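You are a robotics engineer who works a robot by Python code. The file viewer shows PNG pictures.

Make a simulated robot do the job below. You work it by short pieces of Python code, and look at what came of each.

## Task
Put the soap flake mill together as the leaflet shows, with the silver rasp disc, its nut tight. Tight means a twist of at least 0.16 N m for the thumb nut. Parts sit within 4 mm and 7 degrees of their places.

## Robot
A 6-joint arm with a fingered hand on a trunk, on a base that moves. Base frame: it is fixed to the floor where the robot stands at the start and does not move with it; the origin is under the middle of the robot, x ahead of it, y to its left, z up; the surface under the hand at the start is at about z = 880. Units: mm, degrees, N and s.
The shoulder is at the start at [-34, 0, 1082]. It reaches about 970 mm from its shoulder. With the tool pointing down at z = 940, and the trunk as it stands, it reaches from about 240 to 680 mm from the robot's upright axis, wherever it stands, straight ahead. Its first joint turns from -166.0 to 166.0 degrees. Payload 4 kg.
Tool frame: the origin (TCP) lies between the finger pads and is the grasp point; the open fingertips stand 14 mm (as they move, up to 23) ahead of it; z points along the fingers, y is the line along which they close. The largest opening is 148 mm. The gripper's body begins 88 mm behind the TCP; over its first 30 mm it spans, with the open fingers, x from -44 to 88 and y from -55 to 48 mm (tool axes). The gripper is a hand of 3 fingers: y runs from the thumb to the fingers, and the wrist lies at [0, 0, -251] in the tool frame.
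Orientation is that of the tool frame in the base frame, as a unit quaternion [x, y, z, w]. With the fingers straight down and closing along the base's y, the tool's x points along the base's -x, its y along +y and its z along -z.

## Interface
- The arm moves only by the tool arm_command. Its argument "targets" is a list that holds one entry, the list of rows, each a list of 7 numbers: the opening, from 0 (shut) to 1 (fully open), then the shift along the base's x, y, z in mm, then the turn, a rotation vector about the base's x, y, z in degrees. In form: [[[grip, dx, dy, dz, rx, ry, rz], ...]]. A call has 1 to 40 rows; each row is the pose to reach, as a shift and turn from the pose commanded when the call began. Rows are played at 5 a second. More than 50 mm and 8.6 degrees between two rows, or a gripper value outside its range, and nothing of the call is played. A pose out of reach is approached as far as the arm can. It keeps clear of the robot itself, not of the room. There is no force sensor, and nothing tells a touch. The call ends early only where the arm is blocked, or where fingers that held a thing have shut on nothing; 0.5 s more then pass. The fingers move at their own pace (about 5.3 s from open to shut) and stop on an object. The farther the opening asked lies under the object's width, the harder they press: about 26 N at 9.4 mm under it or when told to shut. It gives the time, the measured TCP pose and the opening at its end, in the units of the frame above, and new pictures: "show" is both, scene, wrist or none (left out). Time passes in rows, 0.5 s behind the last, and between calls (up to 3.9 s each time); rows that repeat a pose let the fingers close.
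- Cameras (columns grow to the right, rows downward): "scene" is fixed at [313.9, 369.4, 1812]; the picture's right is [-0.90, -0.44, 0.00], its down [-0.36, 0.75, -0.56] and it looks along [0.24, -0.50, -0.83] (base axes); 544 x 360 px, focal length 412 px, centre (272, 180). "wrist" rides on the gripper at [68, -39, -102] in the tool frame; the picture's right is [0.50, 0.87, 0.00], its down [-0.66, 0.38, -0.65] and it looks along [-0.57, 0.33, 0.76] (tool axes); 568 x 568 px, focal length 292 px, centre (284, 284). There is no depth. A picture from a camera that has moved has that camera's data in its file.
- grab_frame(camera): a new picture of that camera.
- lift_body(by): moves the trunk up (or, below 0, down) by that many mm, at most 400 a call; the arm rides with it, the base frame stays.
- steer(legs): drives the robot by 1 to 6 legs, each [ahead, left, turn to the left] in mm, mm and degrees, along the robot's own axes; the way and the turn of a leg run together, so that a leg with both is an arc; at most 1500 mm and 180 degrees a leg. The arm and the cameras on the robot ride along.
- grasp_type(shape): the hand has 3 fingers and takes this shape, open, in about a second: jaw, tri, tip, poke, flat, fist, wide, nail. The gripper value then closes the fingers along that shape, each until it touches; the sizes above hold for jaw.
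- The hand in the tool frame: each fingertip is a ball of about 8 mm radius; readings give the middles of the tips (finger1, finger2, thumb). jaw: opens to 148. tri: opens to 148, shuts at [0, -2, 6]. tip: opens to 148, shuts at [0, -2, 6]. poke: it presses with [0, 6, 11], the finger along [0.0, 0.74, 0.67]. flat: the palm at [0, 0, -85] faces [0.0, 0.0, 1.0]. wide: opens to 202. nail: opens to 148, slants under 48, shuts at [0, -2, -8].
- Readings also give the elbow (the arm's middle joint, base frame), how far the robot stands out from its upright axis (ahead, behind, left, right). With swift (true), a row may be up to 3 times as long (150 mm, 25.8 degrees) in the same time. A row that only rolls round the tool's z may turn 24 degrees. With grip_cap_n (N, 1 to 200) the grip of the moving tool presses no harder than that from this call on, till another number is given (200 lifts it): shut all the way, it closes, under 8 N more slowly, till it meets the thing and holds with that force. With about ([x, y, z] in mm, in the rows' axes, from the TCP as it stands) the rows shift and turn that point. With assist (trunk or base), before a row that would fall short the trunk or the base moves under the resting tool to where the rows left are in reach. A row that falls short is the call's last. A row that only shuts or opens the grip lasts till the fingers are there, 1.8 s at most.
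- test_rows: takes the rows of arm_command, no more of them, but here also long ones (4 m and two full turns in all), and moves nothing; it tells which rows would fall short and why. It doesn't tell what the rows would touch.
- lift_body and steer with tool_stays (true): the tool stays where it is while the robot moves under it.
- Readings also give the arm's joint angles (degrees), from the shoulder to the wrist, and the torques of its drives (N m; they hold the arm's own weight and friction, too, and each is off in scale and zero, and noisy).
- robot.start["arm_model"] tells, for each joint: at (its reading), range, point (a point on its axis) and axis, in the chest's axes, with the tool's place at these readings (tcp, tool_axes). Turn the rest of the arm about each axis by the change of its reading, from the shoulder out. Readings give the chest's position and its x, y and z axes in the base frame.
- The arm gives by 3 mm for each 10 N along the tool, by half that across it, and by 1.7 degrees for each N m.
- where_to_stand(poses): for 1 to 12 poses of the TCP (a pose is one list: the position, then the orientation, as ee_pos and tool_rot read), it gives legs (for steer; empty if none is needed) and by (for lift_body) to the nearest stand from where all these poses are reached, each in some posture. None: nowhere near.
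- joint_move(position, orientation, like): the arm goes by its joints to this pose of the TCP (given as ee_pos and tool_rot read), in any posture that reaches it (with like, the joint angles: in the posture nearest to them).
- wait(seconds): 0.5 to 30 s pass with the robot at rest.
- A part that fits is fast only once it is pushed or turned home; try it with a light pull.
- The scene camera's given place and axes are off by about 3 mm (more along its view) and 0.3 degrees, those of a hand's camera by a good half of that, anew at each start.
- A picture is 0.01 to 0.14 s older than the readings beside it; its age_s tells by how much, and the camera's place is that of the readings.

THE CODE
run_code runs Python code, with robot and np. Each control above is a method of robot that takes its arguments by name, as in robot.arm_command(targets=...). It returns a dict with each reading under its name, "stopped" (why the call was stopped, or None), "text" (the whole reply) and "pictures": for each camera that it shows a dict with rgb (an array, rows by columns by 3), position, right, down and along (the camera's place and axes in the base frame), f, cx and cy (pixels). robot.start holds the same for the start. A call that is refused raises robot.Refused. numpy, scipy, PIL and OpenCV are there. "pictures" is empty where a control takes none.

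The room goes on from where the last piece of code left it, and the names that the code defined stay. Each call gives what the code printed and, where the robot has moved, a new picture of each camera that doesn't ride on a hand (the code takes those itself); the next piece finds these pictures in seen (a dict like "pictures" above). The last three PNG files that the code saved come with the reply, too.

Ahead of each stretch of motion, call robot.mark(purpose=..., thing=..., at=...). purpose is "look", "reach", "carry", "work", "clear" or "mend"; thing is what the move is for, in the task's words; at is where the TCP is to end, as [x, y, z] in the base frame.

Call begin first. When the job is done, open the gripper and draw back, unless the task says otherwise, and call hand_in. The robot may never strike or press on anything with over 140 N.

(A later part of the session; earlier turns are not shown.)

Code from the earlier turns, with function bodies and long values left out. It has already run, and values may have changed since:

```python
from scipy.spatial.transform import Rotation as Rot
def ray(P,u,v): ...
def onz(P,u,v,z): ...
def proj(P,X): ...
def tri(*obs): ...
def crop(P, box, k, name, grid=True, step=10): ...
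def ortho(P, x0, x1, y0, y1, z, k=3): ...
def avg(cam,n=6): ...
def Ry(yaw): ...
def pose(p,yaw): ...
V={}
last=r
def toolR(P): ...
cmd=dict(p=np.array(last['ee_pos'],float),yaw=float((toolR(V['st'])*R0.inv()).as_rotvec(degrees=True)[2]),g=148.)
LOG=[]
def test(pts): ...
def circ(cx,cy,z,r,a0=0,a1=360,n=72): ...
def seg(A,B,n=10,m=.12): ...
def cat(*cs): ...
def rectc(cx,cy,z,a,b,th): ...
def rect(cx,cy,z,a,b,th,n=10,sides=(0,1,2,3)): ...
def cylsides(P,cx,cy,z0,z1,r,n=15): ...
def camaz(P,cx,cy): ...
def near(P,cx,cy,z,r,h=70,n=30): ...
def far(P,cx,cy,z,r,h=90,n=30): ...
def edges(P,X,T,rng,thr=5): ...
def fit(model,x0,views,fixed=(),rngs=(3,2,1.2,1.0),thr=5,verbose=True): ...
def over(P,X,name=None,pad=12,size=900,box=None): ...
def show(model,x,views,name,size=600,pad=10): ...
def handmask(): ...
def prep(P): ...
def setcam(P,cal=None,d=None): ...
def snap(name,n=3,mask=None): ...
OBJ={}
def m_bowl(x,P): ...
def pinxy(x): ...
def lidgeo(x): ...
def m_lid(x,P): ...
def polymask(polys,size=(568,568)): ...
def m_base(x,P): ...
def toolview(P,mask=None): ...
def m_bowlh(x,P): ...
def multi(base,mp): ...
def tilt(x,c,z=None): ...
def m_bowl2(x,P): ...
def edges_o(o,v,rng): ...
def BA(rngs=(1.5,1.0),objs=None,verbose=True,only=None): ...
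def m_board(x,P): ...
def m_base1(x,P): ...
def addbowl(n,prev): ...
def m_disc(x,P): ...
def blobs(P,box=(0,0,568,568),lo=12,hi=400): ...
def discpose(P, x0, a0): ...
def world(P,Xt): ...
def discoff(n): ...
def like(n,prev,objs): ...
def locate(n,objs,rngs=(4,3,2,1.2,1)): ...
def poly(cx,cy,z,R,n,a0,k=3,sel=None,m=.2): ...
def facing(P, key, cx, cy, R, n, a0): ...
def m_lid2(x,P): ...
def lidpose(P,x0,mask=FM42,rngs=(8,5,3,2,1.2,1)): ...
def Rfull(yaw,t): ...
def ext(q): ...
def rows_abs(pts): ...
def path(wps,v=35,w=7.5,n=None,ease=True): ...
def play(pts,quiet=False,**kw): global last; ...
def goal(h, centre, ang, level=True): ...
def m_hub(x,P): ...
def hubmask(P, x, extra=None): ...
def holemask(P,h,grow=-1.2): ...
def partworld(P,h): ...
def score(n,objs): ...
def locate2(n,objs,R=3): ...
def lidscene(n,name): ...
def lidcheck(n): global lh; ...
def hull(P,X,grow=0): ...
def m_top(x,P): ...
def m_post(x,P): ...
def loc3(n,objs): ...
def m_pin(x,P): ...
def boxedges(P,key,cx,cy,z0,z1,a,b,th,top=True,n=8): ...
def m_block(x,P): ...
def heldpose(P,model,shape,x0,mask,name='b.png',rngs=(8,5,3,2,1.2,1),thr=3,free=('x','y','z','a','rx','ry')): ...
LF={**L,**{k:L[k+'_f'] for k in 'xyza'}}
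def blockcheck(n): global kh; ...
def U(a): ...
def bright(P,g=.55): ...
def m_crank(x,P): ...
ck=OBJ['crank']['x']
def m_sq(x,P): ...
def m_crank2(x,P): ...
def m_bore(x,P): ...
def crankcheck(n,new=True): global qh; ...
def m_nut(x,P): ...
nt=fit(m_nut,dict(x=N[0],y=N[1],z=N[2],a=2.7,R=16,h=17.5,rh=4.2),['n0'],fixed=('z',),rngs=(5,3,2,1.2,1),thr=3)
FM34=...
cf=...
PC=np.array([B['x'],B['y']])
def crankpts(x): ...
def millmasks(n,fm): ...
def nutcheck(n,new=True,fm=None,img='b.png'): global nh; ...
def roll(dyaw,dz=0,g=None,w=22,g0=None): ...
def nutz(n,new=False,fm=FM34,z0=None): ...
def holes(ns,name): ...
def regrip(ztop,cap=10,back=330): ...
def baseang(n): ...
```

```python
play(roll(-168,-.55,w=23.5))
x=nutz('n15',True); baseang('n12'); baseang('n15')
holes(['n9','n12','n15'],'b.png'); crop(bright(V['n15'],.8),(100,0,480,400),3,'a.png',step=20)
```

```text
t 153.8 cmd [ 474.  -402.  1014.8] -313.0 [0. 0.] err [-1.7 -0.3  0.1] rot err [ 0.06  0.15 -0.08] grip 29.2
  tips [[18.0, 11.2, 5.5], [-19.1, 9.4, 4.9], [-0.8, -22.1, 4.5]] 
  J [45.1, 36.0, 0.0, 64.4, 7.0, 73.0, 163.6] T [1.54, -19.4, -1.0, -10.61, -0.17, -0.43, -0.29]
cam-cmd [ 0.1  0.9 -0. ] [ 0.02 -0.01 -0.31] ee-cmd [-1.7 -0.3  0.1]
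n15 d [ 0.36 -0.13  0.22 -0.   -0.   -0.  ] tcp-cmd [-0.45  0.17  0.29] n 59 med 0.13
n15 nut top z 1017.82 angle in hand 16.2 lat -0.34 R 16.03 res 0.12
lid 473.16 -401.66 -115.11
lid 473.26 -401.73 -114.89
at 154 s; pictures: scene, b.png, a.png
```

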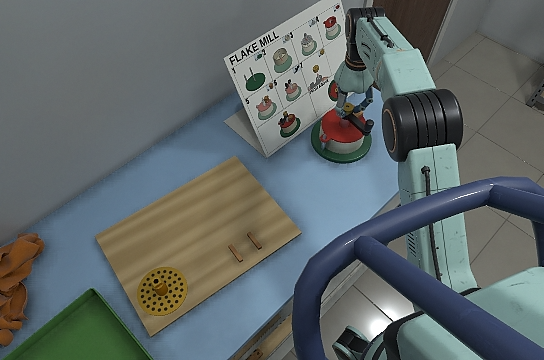

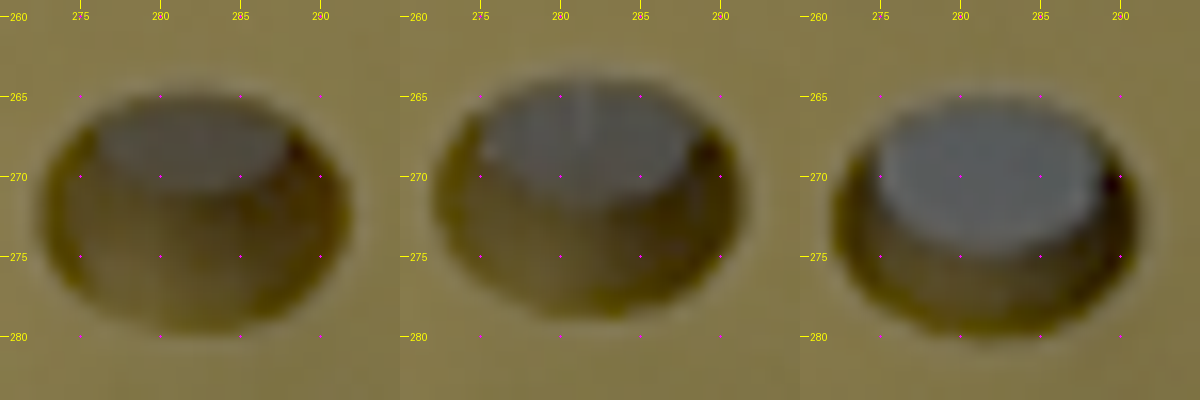

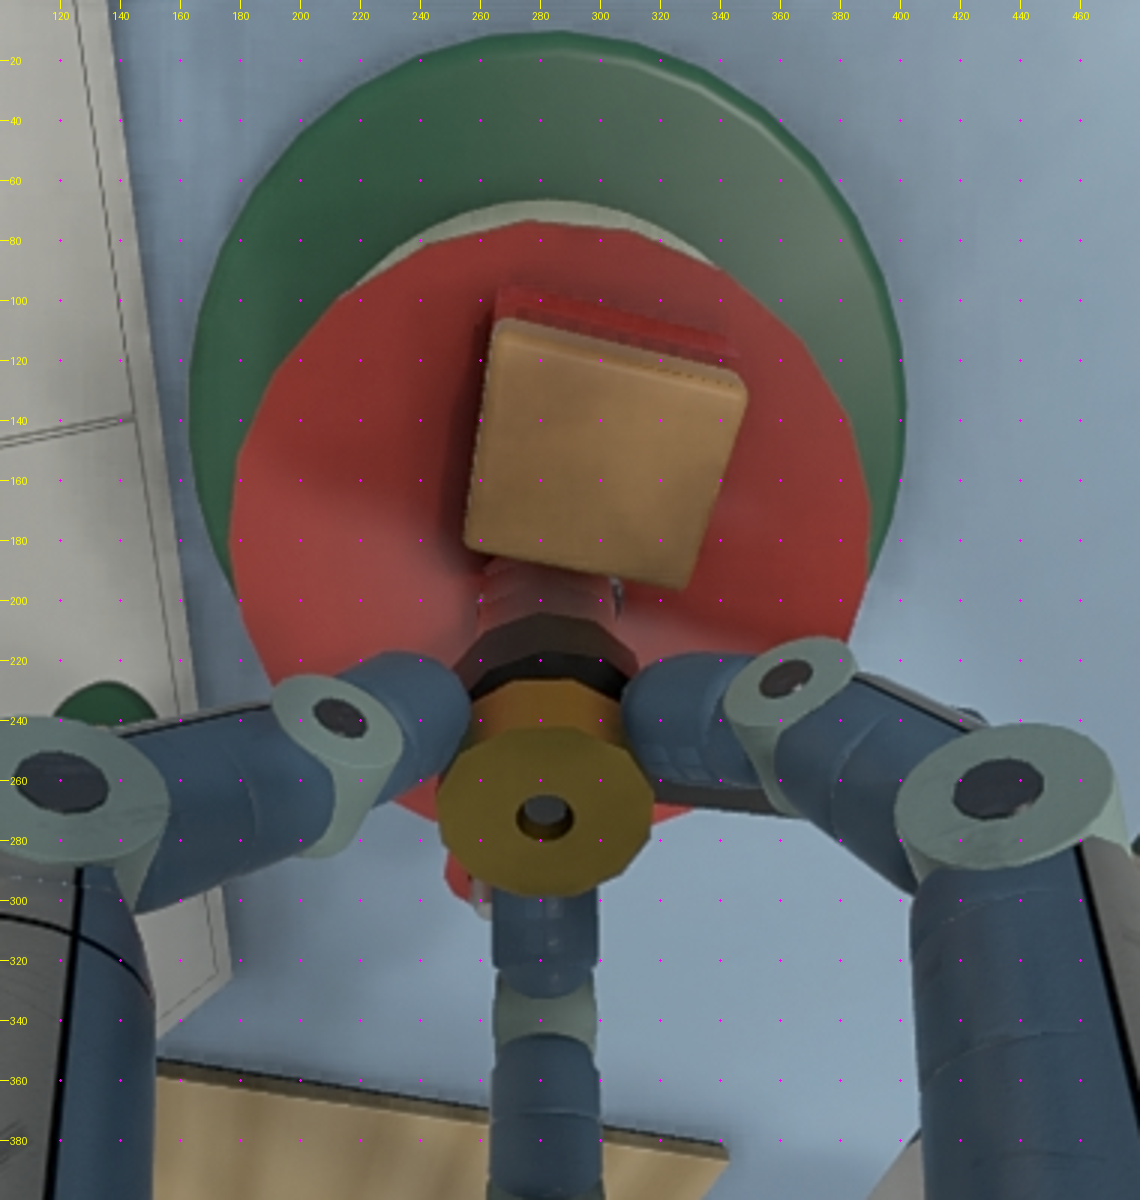

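```python
T6=np.array([r['joint torques'][6] for c,r in LOG]); T0=T6.mean(); print('baseline',T0.round(3),T6.std().round(3))
def m_ear(x,P):
    e=PC+76*U(x['a']); return cat(circ(*e,946,13.1,x['a']-80,x['a']+80,14),cylsides(P,*e,902,925,4.8,10))
def earang(a0=66.8):
    Q=avg('scene',2); best=None
    for a in a0+np.array([0,-4,-8,-12,-18,-24.]):
        x=fit(m_ear,dict(a=a),[Q],rngs=(1.5,1),verbose=False); e,nn,ok=edges(Q,*m_ear(x,Q),1.5); r=np.where(ok,np.abs(((proj(Q,m_ear(x,Q)[0])-e)*nn).sum(1)),1); sc=np.minimum(r,.8).mean()
        if best is None or sc<best[0]: best=(sc,x['a'])
    return best[1]
E0=earang(); print('ear',E0)
regrip(1017.8,cap=12,back=331)
nutz('n16',True)
play(roll(-90,-.4),quiet=True)
for i in range(8):
    T=last['joint torques'][6]-T0; E=earang(); print(round(cmd['yaw']),'T',round(T,2),'ear',round(E-E0,2),last['joint torques'],last['fingertips'],last['stopped'])
    if abs(T)>.11 or abs(E-E0)>1.5 or last['stopped']: break
    play(roll(-30,-.1),quiet=True)
x=nutz('n17',True); holes(['n15','n16','n17'],'b.png'); crop(bright(V['n17'],.8),(100,0,480,400),3,'a.png',step=20)
```

```text
baseline -0.276 0.04
ear 67.36287337556674
t 160.4 cmd [ 474.  -402.  1014.7] 18.0 [0. 0.] err [-1.9 -0.3  0.3] rot err [-0.11 -0.02 -0.05] grip 29.2
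  tips [[17.6, 10.4, 4.7], [-17.5, 10.0, 4.4], [0.4, -21.3, 5.3]] 
  J [45.1, 35.8, 0.0, 64.6, 7.0, 72.9, -167.7] T [1.32, -19.45, -0.82, -9.33, -0.1, -0.05, -0.23]
cam-cmd [-0.2  2.   0.9] [ 0.04 -0.16  0.13] ee-cmd [-1.9 -0.3  0.3]
n16 d [ 0.16 -0.38 -0.04 -0.   -0.   -0.  ] tcp-cmd [-0.9   0.46  0.56] n 57 med 0.11
n16 nut top z 1017.89 angle in hand 14.8 lat 0.15 R 16.07 res 0.14
-72 T 0.03 ear 0.12 [1.5, -20.8, -0.71, -10.17, -0.1, 0.15, -0.25] [[17.6, 10.4, 4.7], [-18.3, 11.0, 4.8], [0.4, -21.3, 5.3]] None
-102 T 0.24 ear 0.06 [1.02, -20.37, -0.83, -10.02, 0.01, 0.29, -0.04] [[20.0, 8.1, 5.2], [-16.0, 12.0, 5.4], [0.4, -21.3, 5.3]] None
cam-cmd [ 0.3 -0.2  1.9] [-0.26 -0.03  0.14] ee-cmd [-0.2 -1.   1.4]
n17 d [-0.14  0.16 -0.33 -0.    0.    0.  ] tcp-cmd [-0.09 -0.45  1.34] n 36 med 0.13
n17 nut top z 1018.35 angle in hand 26.2 lat 0.23 R 16.04 res 0.18
at 163 s; pictures: scene, b.png, a.png
```

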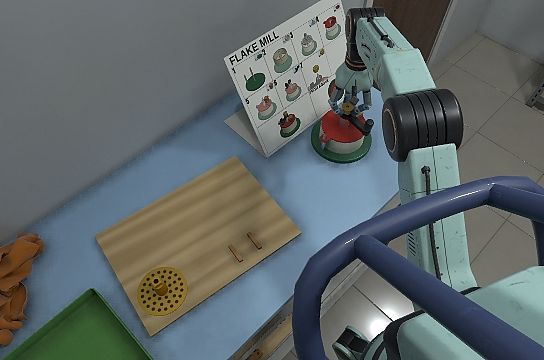

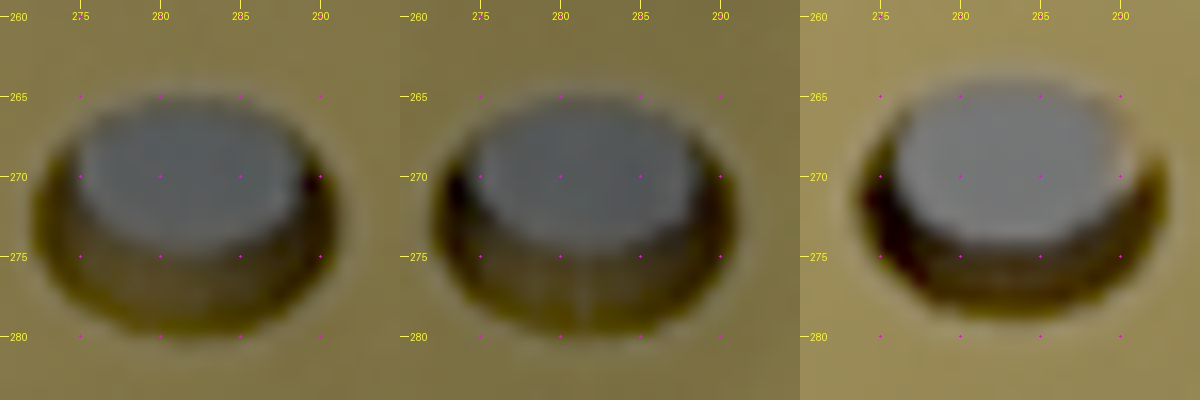

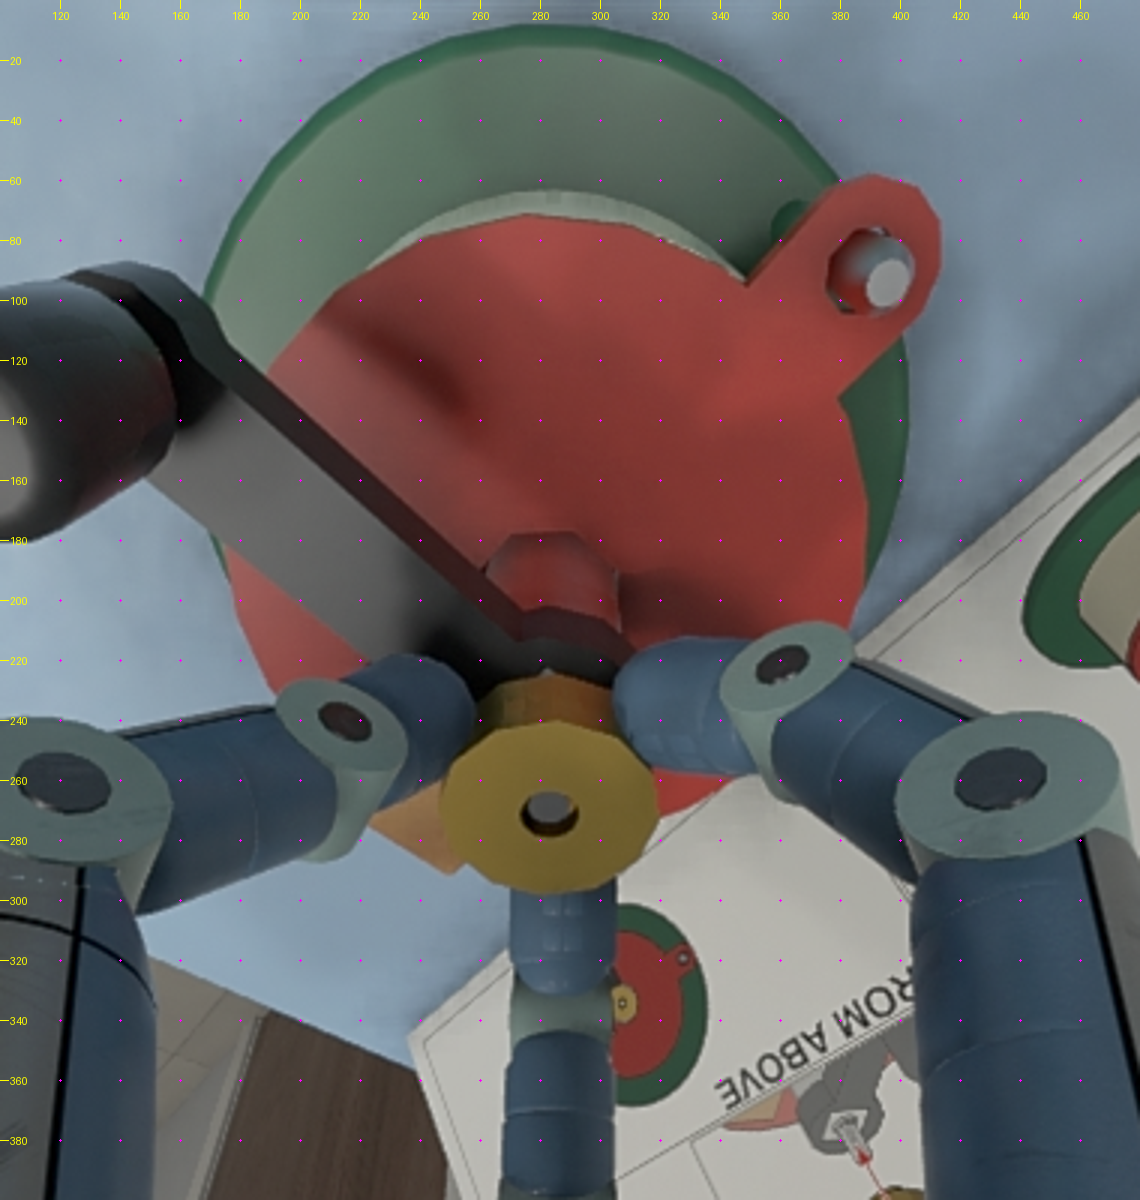

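```python
print(cmd)
print({k:v for k,v in last.items() if k not in ('pictures','text')})
print(T0, E0)
import inspect
snap('fin0')
from PIL import Image
Image.fromarray(V['fin0']['rgb']).resize((1136,1136),Image.LANCZOS).save('fin0.png')
crop(V['s_fin0'],(305,80,395,165),10,'s_fin0.png')
```

```text
{'p': array([ 474.00449445, -401.97112387, 1014.2       ]), 'yaw': -102.0, 'g': 18.0, 'tilt': array([0., 0.])}
{'stopped': None, 'time_s': 163.0, 'ee_pos': [473.8, -403.0, 1015.6], 'tool_rot': [0.776, 0.631, -0.001, 0.002], 'grip_width': 29.8, 'shape': 'jaw', 'fingertips': [[20.0, 8.1, 5.2], [-16.0, 12.0, 5.4], [0.4, -21.3, 5.3]], 'joint angles': [45.1, 35.8, 0.0, 64.6, 6.9, 72.8, -47.7], 'joint torques': [1.02, -20.37, -0.83, -10.02, 0.01, 0.29, -0.04], 'elbow': [294.2, -109.7, 1332.5], "joints allow a turn about the tool's z of": [220.0, -120.0], 'trunk travel left (down, up)': [-234.0, 83.0], 'robot x, y, heading': [155.1, 104.7, -12.7], 'stands out': [479.0, 299.0, 361.0, 481.0], 'chest position': [90.7, 117.9, 1086.9], 'chest axes': [[0.9618, -0.2192, -0.1639], [0.2222, 0.975, 0.0001], [0.1598, -0.0365, 0.9865]]}
-0.27631578947368424 67.36287337556674
cam-cmd [ 0.3 -0.2  1.9] [-0.26 -0.03  0.14] ee-cmd [-0.2 -1.   1.4]
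at 163 s; pictures: fin0.png, s_fin0.png
```

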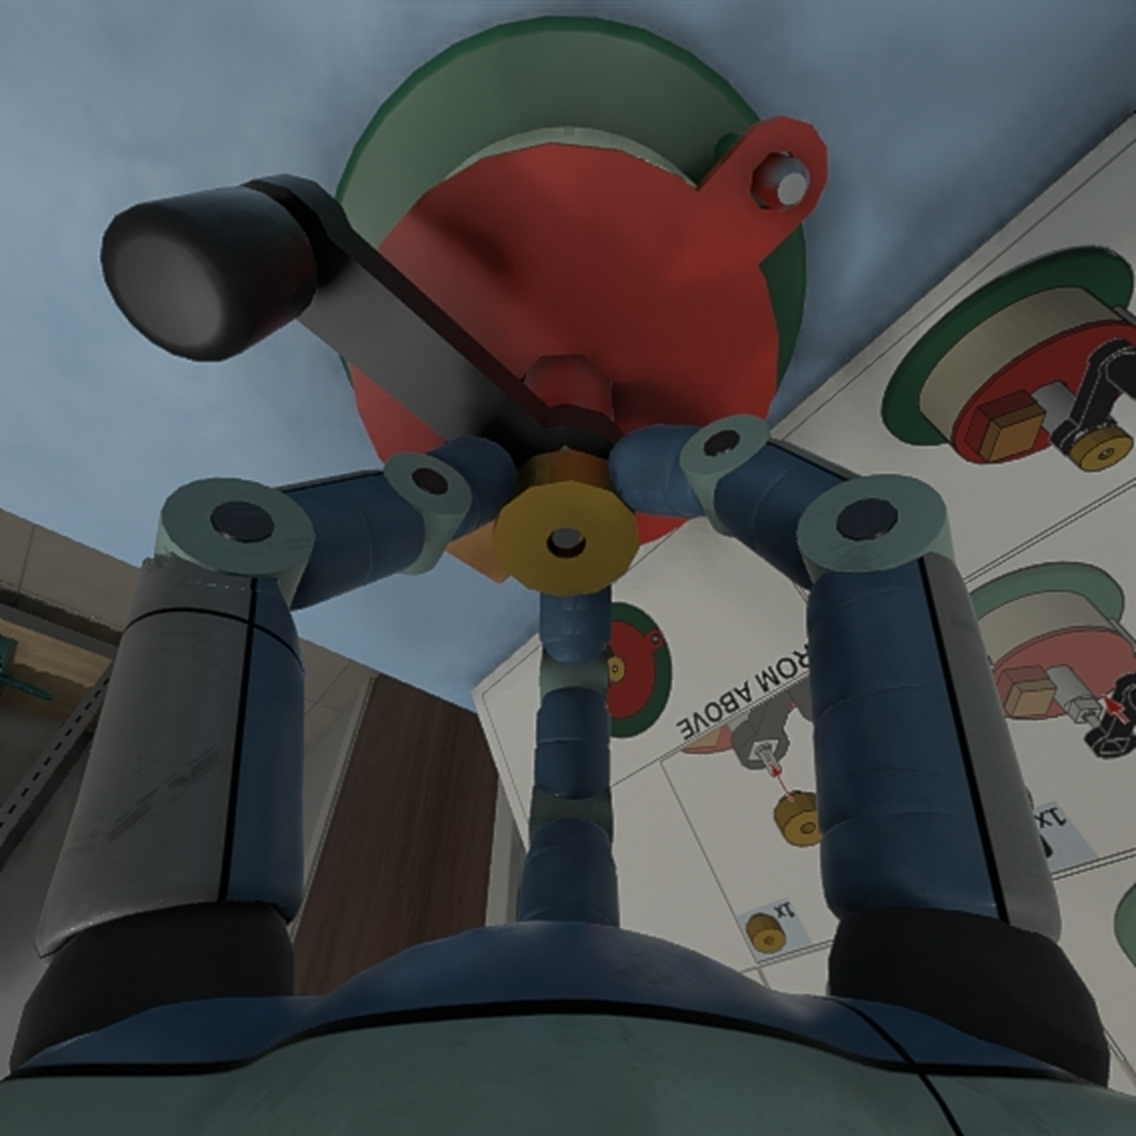

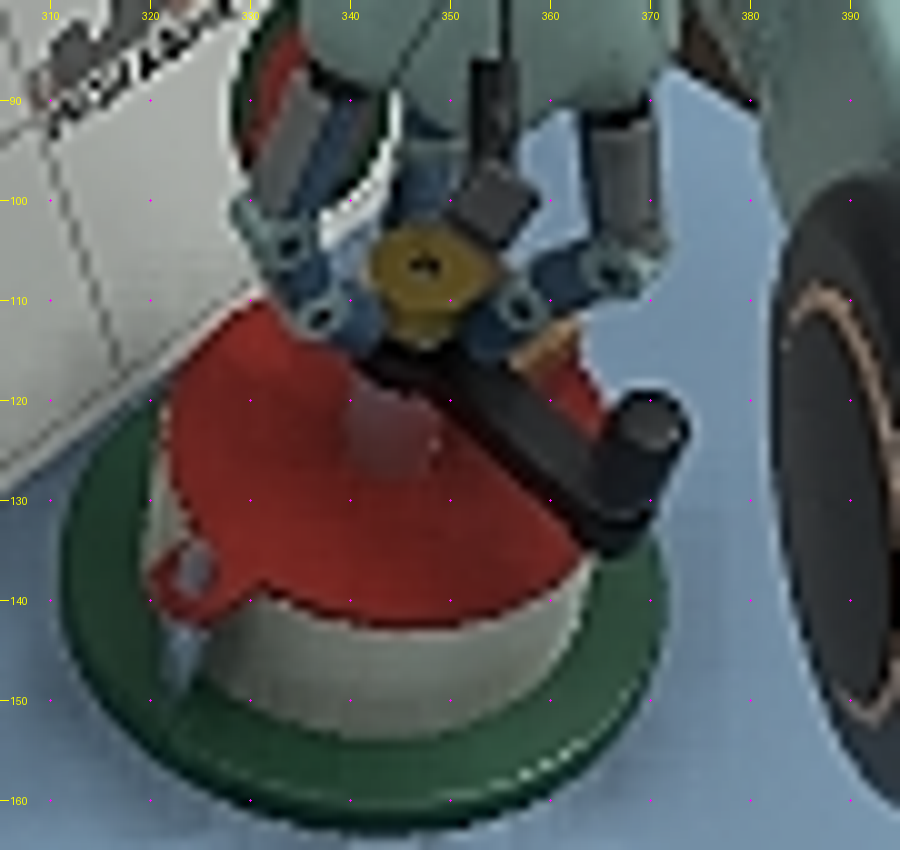

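```python
for c,r in LOG[-30:]:
    rv=(Rot.from_quat(r['tool_rot'])*Rfull(c['yaw'],c['tilt']).inv()).as_rotvec(degrees=True)
    print(r['time_s'],np.round(c['p'],1),round(c['yaw'],1),c['g'],'gw',r['grip_width'],'T',r['joint torques'][3:],'rv',rv.round(2),'err',(np.array(r['ee_pos'])-c['p']).round(1),r['fingertips'])
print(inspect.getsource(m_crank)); print(cf, ck)
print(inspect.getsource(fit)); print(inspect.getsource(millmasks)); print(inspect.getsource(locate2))
```

```text
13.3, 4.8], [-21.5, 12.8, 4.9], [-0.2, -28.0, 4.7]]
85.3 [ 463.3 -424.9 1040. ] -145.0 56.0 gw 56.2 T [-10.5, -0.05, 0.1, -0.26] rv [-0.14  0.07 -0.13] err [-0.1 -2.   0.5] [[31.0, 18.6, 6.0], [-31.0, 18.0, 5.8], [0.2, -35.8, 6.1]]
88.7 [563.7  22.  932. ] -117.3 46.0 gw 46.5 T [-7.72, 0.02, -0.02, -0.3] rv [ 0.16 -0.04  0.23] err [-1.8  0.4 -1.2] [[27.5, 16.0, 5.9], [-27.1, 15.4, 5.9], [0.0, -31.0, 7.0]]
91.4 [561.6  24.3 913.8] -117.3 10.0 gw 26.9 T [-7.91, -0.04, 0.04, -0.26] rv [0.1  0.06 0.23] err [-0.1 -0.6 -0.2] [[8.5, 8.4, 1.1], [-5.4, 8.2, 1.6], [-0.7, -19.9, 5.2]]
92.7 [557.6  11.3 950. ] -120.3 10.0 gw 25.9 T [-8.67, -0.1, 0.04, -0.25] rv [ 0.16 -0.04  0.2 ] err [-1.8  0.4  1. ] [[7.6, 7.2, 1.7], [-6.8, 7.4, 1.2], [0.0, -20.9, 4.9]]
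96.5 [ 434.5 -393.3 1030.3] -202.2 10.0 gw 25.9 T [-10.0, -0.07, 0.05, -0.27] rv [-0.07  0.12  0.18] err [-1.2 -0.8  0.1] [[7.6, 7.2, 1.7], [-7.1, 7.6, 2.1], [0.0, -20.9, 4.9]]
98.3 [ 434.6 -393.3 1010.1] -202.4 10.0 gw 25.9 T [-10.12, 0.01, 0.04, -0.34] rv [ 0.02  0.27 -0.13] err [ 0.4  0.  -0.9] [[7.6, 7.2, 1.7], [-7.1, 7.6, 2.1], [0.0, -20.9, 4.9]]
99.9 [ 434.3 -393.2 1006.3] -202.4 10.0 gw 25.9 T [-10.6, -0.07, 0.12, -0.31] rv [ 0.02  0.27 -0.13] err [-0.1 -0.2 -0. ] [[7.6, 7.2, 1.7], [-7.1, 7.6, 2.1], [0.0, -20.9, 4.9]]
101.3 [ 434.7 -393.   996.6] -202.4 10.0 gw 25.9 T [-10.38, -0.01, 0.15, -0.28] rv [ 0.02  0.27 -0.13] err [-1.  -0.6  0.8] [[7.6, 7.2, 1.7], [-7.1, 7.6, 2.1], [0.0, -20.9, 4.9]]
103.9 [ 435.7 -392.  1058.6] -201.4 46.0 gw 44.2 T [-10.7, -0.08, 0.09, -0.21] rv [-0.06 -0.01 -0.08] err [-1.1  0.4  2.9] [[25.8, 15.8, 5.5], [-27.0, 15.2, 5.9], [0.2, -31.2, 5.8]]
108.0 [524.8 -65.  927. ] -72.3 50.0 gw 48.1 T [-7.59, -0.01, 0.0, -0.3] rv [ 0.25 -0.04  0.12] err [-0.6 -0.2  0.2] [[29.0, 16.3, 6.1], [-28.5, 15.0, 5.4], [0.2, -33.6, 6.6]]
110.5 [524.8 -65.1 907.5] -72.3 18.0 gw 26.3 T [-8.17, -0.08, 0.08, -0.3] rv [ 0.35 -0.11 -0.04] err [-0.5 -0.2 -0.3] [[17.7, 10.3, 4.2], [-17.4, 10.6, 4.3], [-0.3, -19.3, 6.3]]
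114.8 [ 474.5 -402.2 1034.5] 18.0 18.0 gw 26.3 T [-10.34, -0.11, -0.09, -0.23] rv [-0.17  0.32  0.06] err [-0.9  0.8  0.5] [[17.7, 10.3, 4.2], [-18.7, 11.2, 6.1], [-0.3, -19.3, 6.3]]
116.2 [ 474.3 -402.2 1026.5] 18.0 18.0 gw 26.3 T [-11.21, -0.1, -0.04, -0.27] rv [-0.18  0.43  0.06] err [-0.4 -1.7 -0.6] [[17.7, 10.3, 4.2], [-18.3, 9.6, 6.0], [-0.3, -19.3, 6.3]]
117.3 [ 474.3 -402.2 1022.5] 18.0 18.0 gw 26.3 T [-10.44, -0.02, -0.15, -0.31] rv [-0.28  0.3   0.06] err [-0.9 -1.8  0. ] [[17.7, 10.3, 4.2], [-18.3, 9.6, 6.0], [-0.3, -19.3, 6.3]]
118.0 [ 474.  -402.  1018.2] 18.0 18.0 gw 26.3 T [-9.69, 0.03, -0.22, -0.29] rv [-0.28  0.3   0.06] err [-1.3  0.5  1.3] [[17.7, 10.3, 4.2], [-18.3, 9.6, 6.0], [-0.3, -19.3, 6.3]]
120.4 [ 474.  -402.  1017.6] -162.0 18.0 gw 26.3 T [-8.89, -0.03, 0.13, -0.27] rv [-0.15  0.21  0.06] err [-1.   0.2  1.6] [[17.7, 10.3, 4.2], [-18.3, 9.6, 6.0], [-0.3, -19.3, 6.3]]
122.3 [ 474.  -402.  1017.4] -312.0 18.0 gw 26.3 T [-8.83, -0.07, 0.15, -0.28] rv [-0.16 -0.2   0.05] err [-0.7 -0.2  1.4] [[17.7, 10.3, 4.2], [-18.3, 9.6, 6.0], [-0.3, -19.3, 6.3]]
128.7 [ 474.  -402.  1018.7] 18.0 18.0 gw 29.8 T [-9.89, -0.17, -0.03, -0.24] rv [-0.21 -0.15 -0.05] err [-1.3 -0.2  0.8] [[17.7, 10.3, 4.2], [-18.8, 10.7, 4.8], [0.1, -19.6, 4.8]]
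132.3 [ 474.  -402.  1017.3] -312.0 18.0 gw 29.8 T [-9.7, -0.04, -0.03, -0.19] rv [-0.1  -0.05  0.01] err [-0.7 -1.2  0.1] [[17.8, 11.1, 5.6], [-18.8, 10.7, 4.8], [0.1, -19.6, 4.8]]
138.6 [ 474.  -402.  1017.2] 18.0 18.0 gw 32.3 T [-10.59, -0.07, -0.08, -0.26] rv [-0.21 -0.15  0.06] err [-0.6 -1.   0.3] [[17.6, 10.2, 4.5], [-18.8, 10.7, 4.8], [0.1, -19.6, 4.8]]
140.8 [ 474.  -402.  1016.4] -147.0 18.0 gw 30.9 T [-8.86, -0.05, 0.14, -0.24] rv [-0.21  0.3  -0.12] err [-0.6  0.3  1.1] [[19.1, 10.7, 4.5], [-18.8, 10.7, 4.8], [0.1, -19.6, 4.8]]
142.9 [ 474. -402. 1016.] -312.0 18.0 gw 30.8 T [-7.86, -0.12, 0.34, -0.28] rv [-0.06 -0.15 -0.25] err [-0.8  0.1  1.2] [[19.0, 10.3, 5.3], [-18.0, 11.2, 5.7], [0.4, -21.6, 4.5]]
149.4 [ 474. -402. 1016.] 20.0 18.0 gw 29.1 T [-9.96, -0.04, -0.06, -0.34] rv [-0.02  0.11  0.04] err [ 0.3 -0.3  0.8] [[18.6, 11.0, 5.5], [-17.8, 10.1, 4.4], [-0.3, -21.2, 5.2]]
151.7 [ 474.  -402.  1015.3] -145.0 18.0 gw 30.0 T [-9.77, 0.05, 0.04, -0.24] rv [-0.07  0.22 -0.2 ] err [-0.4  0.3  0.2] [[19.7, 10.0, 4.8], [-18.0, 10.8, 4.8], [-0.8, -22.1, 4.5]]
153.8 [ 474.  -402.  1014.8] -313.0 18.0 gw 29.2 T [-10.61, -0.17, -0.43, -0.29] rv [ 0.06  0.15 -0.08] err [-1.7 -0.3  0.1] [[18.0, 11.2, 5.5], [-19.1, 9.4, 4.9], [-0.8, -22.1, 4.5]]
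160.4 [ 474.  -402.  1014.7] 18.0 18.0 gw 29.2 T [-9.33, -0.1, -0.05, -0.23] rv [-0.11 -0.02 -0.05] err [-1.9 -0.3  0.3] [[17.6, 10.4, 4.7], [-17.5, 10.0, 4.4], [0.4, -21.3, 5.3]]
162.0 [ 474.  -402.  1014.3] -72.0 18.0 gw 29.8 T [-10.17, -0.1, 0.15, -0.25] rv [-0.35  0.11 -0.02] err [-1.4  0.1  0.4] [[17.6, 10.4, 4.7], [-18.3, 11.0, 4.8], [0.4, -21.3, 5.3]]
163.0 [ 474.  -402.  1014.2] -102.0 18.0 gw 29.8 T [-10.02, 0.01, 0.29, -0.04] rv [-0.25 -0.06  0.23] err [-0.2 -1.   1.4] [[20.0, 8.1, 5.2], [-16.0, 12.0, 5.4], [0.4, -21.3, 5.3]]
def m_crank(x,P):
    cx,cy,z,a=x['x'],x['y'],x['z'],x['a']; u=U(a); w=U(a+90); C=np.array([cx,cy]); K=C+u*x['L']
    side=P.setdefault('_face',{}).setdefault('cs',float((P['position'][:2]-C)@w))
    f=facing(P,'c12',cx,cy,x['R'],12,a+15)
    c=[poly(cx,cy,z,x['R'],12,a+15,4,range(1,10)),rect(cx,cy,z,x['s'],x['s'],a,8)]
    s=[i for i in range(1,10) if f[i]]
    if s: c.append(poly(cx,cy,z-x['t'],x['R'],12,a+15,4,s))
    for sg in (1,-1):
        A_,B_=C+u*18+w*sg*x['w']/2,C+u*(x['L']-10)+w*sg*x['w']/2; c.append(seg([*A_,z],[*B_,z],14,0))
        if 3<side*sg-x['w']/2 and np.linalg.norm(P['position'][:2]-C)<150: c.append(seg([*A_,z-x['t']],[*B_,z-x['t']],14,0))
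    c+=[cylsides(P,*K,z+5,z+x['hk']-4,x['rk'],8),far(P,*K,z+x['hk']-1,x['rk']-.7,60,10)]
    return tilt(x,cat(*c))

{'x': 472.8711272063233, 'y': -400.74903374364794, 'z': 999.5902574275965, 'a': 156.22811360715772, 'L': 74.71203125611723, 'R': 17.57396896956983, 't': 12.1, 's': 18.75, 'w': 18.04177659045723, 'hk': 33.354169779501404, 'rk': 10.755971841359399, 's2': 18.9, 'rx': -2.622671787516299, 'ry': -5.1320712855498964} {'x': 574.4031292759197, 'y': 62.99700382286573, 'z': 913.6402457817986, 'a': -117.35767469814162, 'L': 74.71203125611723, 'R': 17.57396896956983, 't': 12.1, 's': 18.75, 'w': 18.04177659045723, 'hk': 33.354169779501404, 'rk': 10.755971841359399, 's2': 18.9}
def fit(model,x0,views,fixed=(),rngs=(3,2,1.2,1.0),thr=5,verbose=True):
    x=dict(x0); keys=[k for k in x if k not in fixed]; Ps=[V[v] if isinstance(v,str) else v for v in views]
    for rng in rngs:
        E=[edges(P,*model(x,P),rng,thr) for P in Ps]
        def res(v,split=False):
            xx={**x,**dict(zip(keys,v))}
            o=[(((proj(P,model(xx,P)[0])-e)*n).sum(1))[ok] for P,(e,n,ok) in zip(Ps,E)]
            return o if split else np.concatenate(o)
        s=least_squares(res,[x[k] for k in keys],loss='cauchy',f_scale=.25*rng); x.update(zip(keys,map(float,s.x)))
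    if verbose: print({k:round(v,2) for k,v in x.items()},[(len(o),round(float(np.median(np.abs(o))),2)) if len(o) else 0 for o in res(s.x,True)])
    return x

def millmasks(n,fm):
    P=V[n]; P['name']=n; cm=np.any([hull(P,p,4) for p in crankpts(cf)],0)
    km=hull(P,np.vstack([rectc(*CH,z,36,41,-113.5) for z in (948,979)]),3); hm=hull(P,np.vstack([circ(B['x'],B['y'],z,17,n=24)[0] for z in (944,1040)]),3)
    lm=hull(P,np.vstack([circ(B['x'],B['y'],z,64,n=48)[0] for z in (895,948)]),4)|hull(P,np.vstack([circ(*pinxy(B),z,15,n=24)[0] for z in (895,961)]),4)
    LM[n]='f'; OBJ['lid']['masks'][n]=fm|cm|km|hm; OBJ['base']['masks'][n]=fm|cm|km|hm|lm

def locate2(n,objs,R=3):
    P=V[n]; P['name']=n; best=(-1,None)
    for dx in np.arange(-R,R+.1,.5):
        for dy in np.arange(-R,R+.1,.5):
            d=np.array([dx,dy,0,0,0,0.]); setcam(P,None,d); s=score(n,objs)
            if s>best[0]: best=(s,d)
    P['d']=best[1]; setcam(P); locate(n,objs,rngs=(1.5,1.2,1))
at 163 s; pictures: none, as the robot has not moved
```

```python
robot.mark(purpose='work',thing='thumb nut',at=[474,-402,1014])
r=play(roll(-8),grip_cap_n=15)
print('torque',last['joint torques'][6]-T0,'ear',earang()-E0)
x=nutz('fin1',new=True)
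P=V['fin1']; P['mask']=FM34|hull(P,np.vstack([circ(*PC,z,15,n=24)[0] for z in (999,1019)]),3)
c2=fit(m_crank,cf,['fin1'],fixed=('L','R','t','s','w','hk','rk','s2','x','y'),rngs=(6,4,2,1.2,1),thr=3); P.pop('mask')
Image.fromarray(V['fin1']['rgb']).resize((1136,1136),Image.LANCZOS).save('fin1.png')
crop(V['s_fin1'],(305,80,395,165),10,'s_fin1.png')
```

```text
t 163.8 cmd [ 474.  -402.  1014.2] -110.0 [0. 0.] err [-0.1 -0.6  1.3] rot err [-0.09 -0.07  0.62] grip 29.8
  tips [[18.8, 8.4, 5.0], [-16.9, 12.4, 5.4], [0.4, -21.3, 5.3]] 
  J [45.0, 35.9, 0.0, 64.6, 6.9, 72.8, -40.1] T [0.7, -20.46, -0.82, -10.56, 0.3, 0.13, 0.06]
torque 0.33631578947368423 ear 0.3561735622966751
cam-cmd [-0.1  0.7 -0.8] [-0.24 -0.03  0.65] ee-cmd [-0.1 -0.6  1.3]
fin1 d [-0.19 -0.29  0.05 -0.    0.    0.  ] tcp-cmd [-0.31 -0.27  0.31] n 41 med 0.12
fin1 nut top z 1017.53 angle in hand 26.4 lat -0.08 R 16.04 res 0.14
{'x': 472.87, 'y': -400.75, 'z': 1001.0, 'a': 156.3, 'L': 74.71, 'R': 17.57, 't': 12.1, 's': 18.75, 'w': 18.04, 'hk': 33.35, 'rk': 10.76, 's2': 18.9, 'rx': -2.94, 'ry': -7.24} [(73, 0.19)]
at 164 s; pictures: scene, fin1.png, s_fin1.png
```

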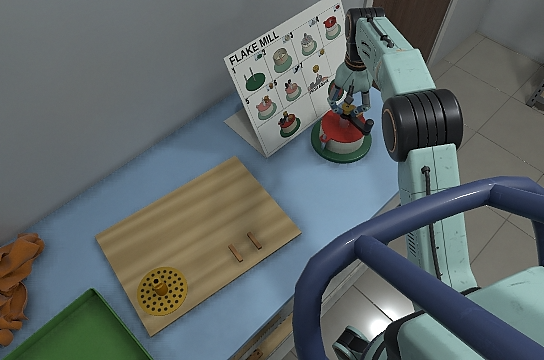

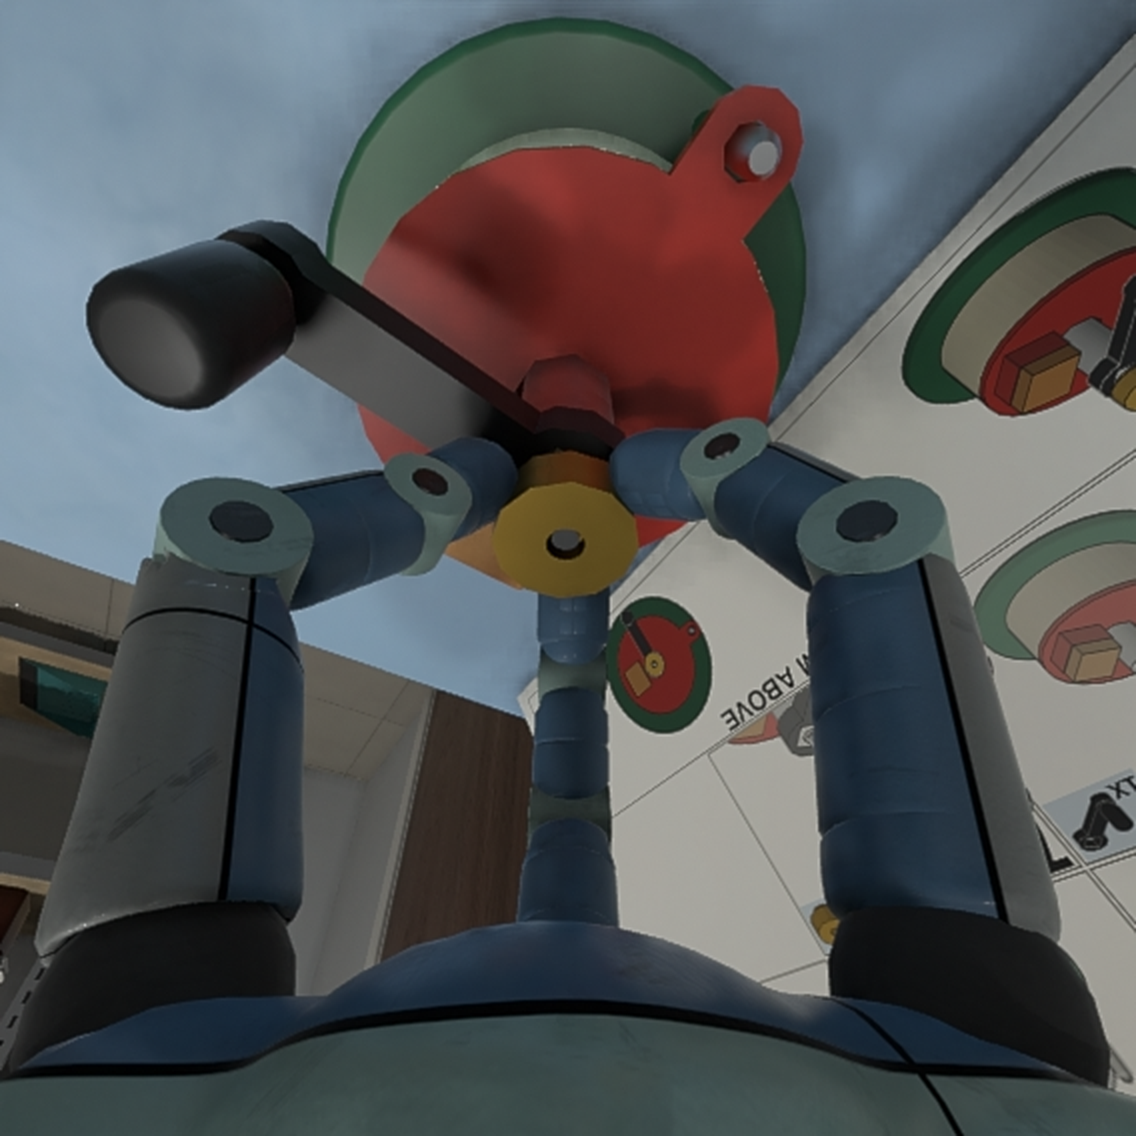

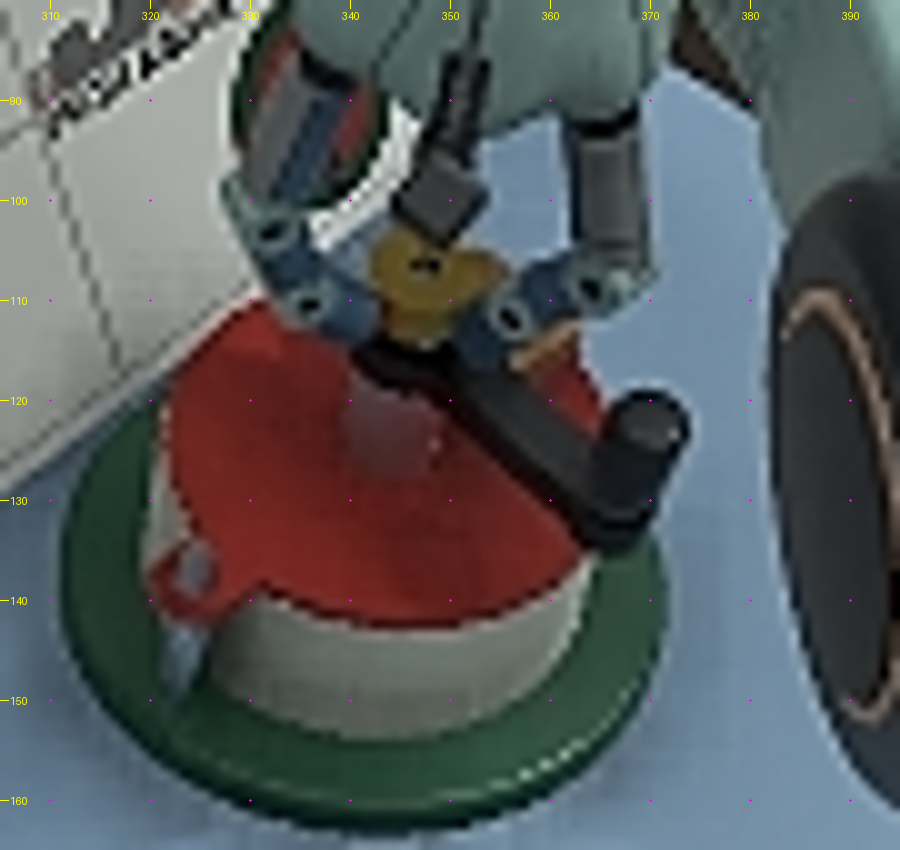

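```python
print(nt); print([k for k in V if not k.startswith('s_')][-30:])
names=[k for k in V if k.startswith('s_')][-24:]
ims=[]
from PIL import ImageDraw
for k in names:
    im=Image.fromarray(V[k]['rgb'].astype(np.uint8)).crop((336,104,378,140)).resize((252,216),Image.LANCZOS); ImageDraw.Draw(im).text((2,2),k,fill=(255,255,0)); ims.append(np.array(im))
while len(ims)%6: ims.append(ims[0]*0)
Image.fromarray(np.vstack([np.hstack(ims[i:i+6]) for i in range(0,len(ims),6)])).save('hist.png')
```

```text
{'x': 523.4894684832353, 'y': -65.35458656943261, 'z': np.float64(909.2983978061756), 'a': 3.002112097435911, 'R': 16.019291962794465, 'h': 12.008310767304513, 'rh': 4.175287197077315}
['k4', 'r4', 'q0', 'q1', 'q2', 'q3', 'q4', 'q5', 'q6', 'r5', 'n0', 'n1', 'n2', 'n3', 'n4', 'n5', 'n6', 'n7', 'n8', 'n9', 'n10', 'n11', 'n12', 'n13', 'n14', 'n15', 'n16', 'n17', 'fin0', 'fin1']
at 164 s; pictures: hist.png
```

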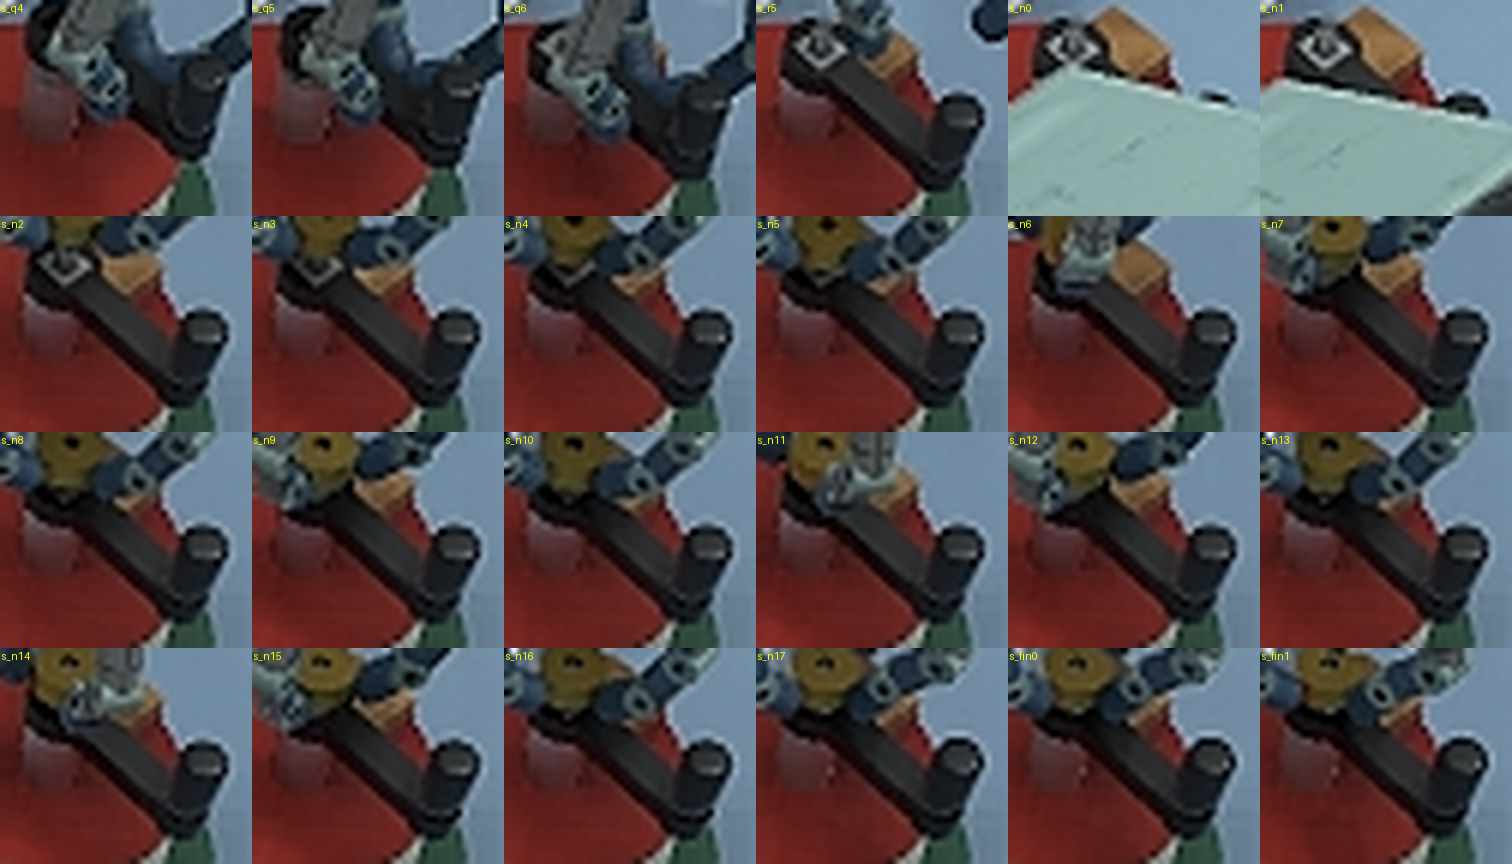

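```python
end=[425,-290,1100]
robot.mark(purpose='clear',thing='thumb nut',at=end)
g0=cmd['g']; cmd['g']=42.
rows=path([[473,-400,1055,-110,50],[458,-365,1085,-110,70],[*end,-110,105]],v=28)
cmd['g']=g0
rows=np.vstack([[*cmd['p'],-110,42,0,0],rows]); print(rows[:,:5].round(1))
t=robot.test_rows(targets=[rows_abs(rows)]); print(t['text'])
```

```text
[[ 474.  -402.  1014.2 -110.    42. ]
 [ 474.  -401.9 1023.8 -110.    43. ]
 [ 473.6 -401.1 1042.5 -110.    46.4]
 [ 471.7 -397.1 1062.3 -110.    53. ]
 [ 463.7 -378.4 1078.5 -110.    63.3]
 [ 454.9 -357.8 1087.6 -110.    73.7]
 [ 446.  -337.5 1093.7 -110.    83.8]
 [ 436.4 -315.7 1098.1 -110.    93.8]
 [ 428.7 -298.4 1099.8 -110.   101.4]
 [ 425.  -290.  1100.  -110.   105. ]]
every row is in reach
fingertips at the last pose, as now bent (base frame): [[439.0, -275.0, 1095.0], [430.0, -310.0, 1095.0], [405.0, -283.0, 1095.0]]
at 164 s; pictures: scene
```

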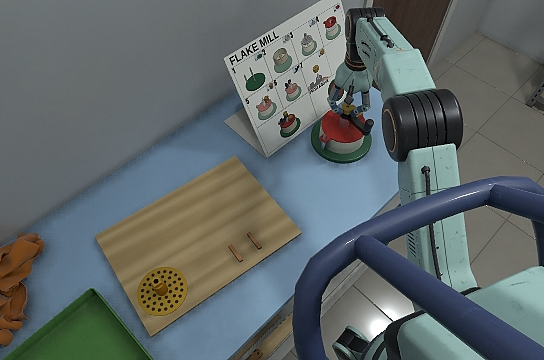

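```python
end=[350,-335,1120]
robot.mark(purpose='clear',thing='thumb nut',at=end)
g0=cmd['g']; cmd['g']=42.
rows=path([[472,-401,1058,-110,50],[435,-380,1095,-110,70],[*end,-110,100]],v=28)
cmd['g']=g0
rows=np.vstack([[*cmd['p'],-110,42,0,0],rows]); print(rows[:,:5].round(1))
t=robot.test_rows(targets=[rows_abs(rows)]); print(t['text'])
if t['text'].startswith('every row'):
    play(rows)
    snap('fin2')
    print('ear',earang()-E0)
    Image.fromarray(V['fin2']['rgb']).resize((1136,1136),Image.LANCZOS).save('fin2.png')
    crop(V['s_fin2'],(305,80,395,165),10,'s_fin2.png')
```

```text
[[ 474.  -402.  1014.2 -110.    42. ]
 [ 473.9 -401.9 1024.9 -110.    43.2]
 [ 473.  -401.5 1045.8 -110.    46.9]
 [ 468.  -398.7 1068.4 -110.    53.8]
 [ 448.  -387.3 1087.2 -110.    64.1]
 [ 426.7 -375.4 1099.2 -110.    73.6]
 [ 405.2 -363.8 1108.8 -110.    82.2]
 [ 381.8 -351.5 1116.1 -110.    90.5]
 [ 364.4 -342.4 1119.2 -110.    95.9]
 [ 354.  -337.  1119.9 -110.    98.9]
 [ 350.  -335.  1120.  -110.   100. ]]
every row is in reach
fingertips at the last pose, as now bent (base frame): [[364.0, -320.0, 1115.0], [355.0, -355.0, 1115.0], [330.0, -328.0, 1115.0]]
t 166.9 cmd [ 350. -335. 1120.] -110.0 [0. 0.] err [-0.6 -0.1  0.1] rot err [-0.25 -0.04  0.21] grip 98.6
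  tips [[49.6, 28.8, 5.5], [-49.8, 28.2, 5.9], [-0.1, -57.6, 6.3]] 
  J [55.0, 13.2, 0.0, 86.0, 8.0, 75.2, -49.7] T [0.79, -14.47, -0.68, -9.93, -0.13, 0.09, -0.24]
cam-cmd [-0.8  0.3  0.2] [-0.37 -0.13  0.22] ee-cmd [-0.6 -0.1  0.1]
ear -22.759008670596266
at 167 s; pictures: scene, fin2.png, s_fin2.png
```

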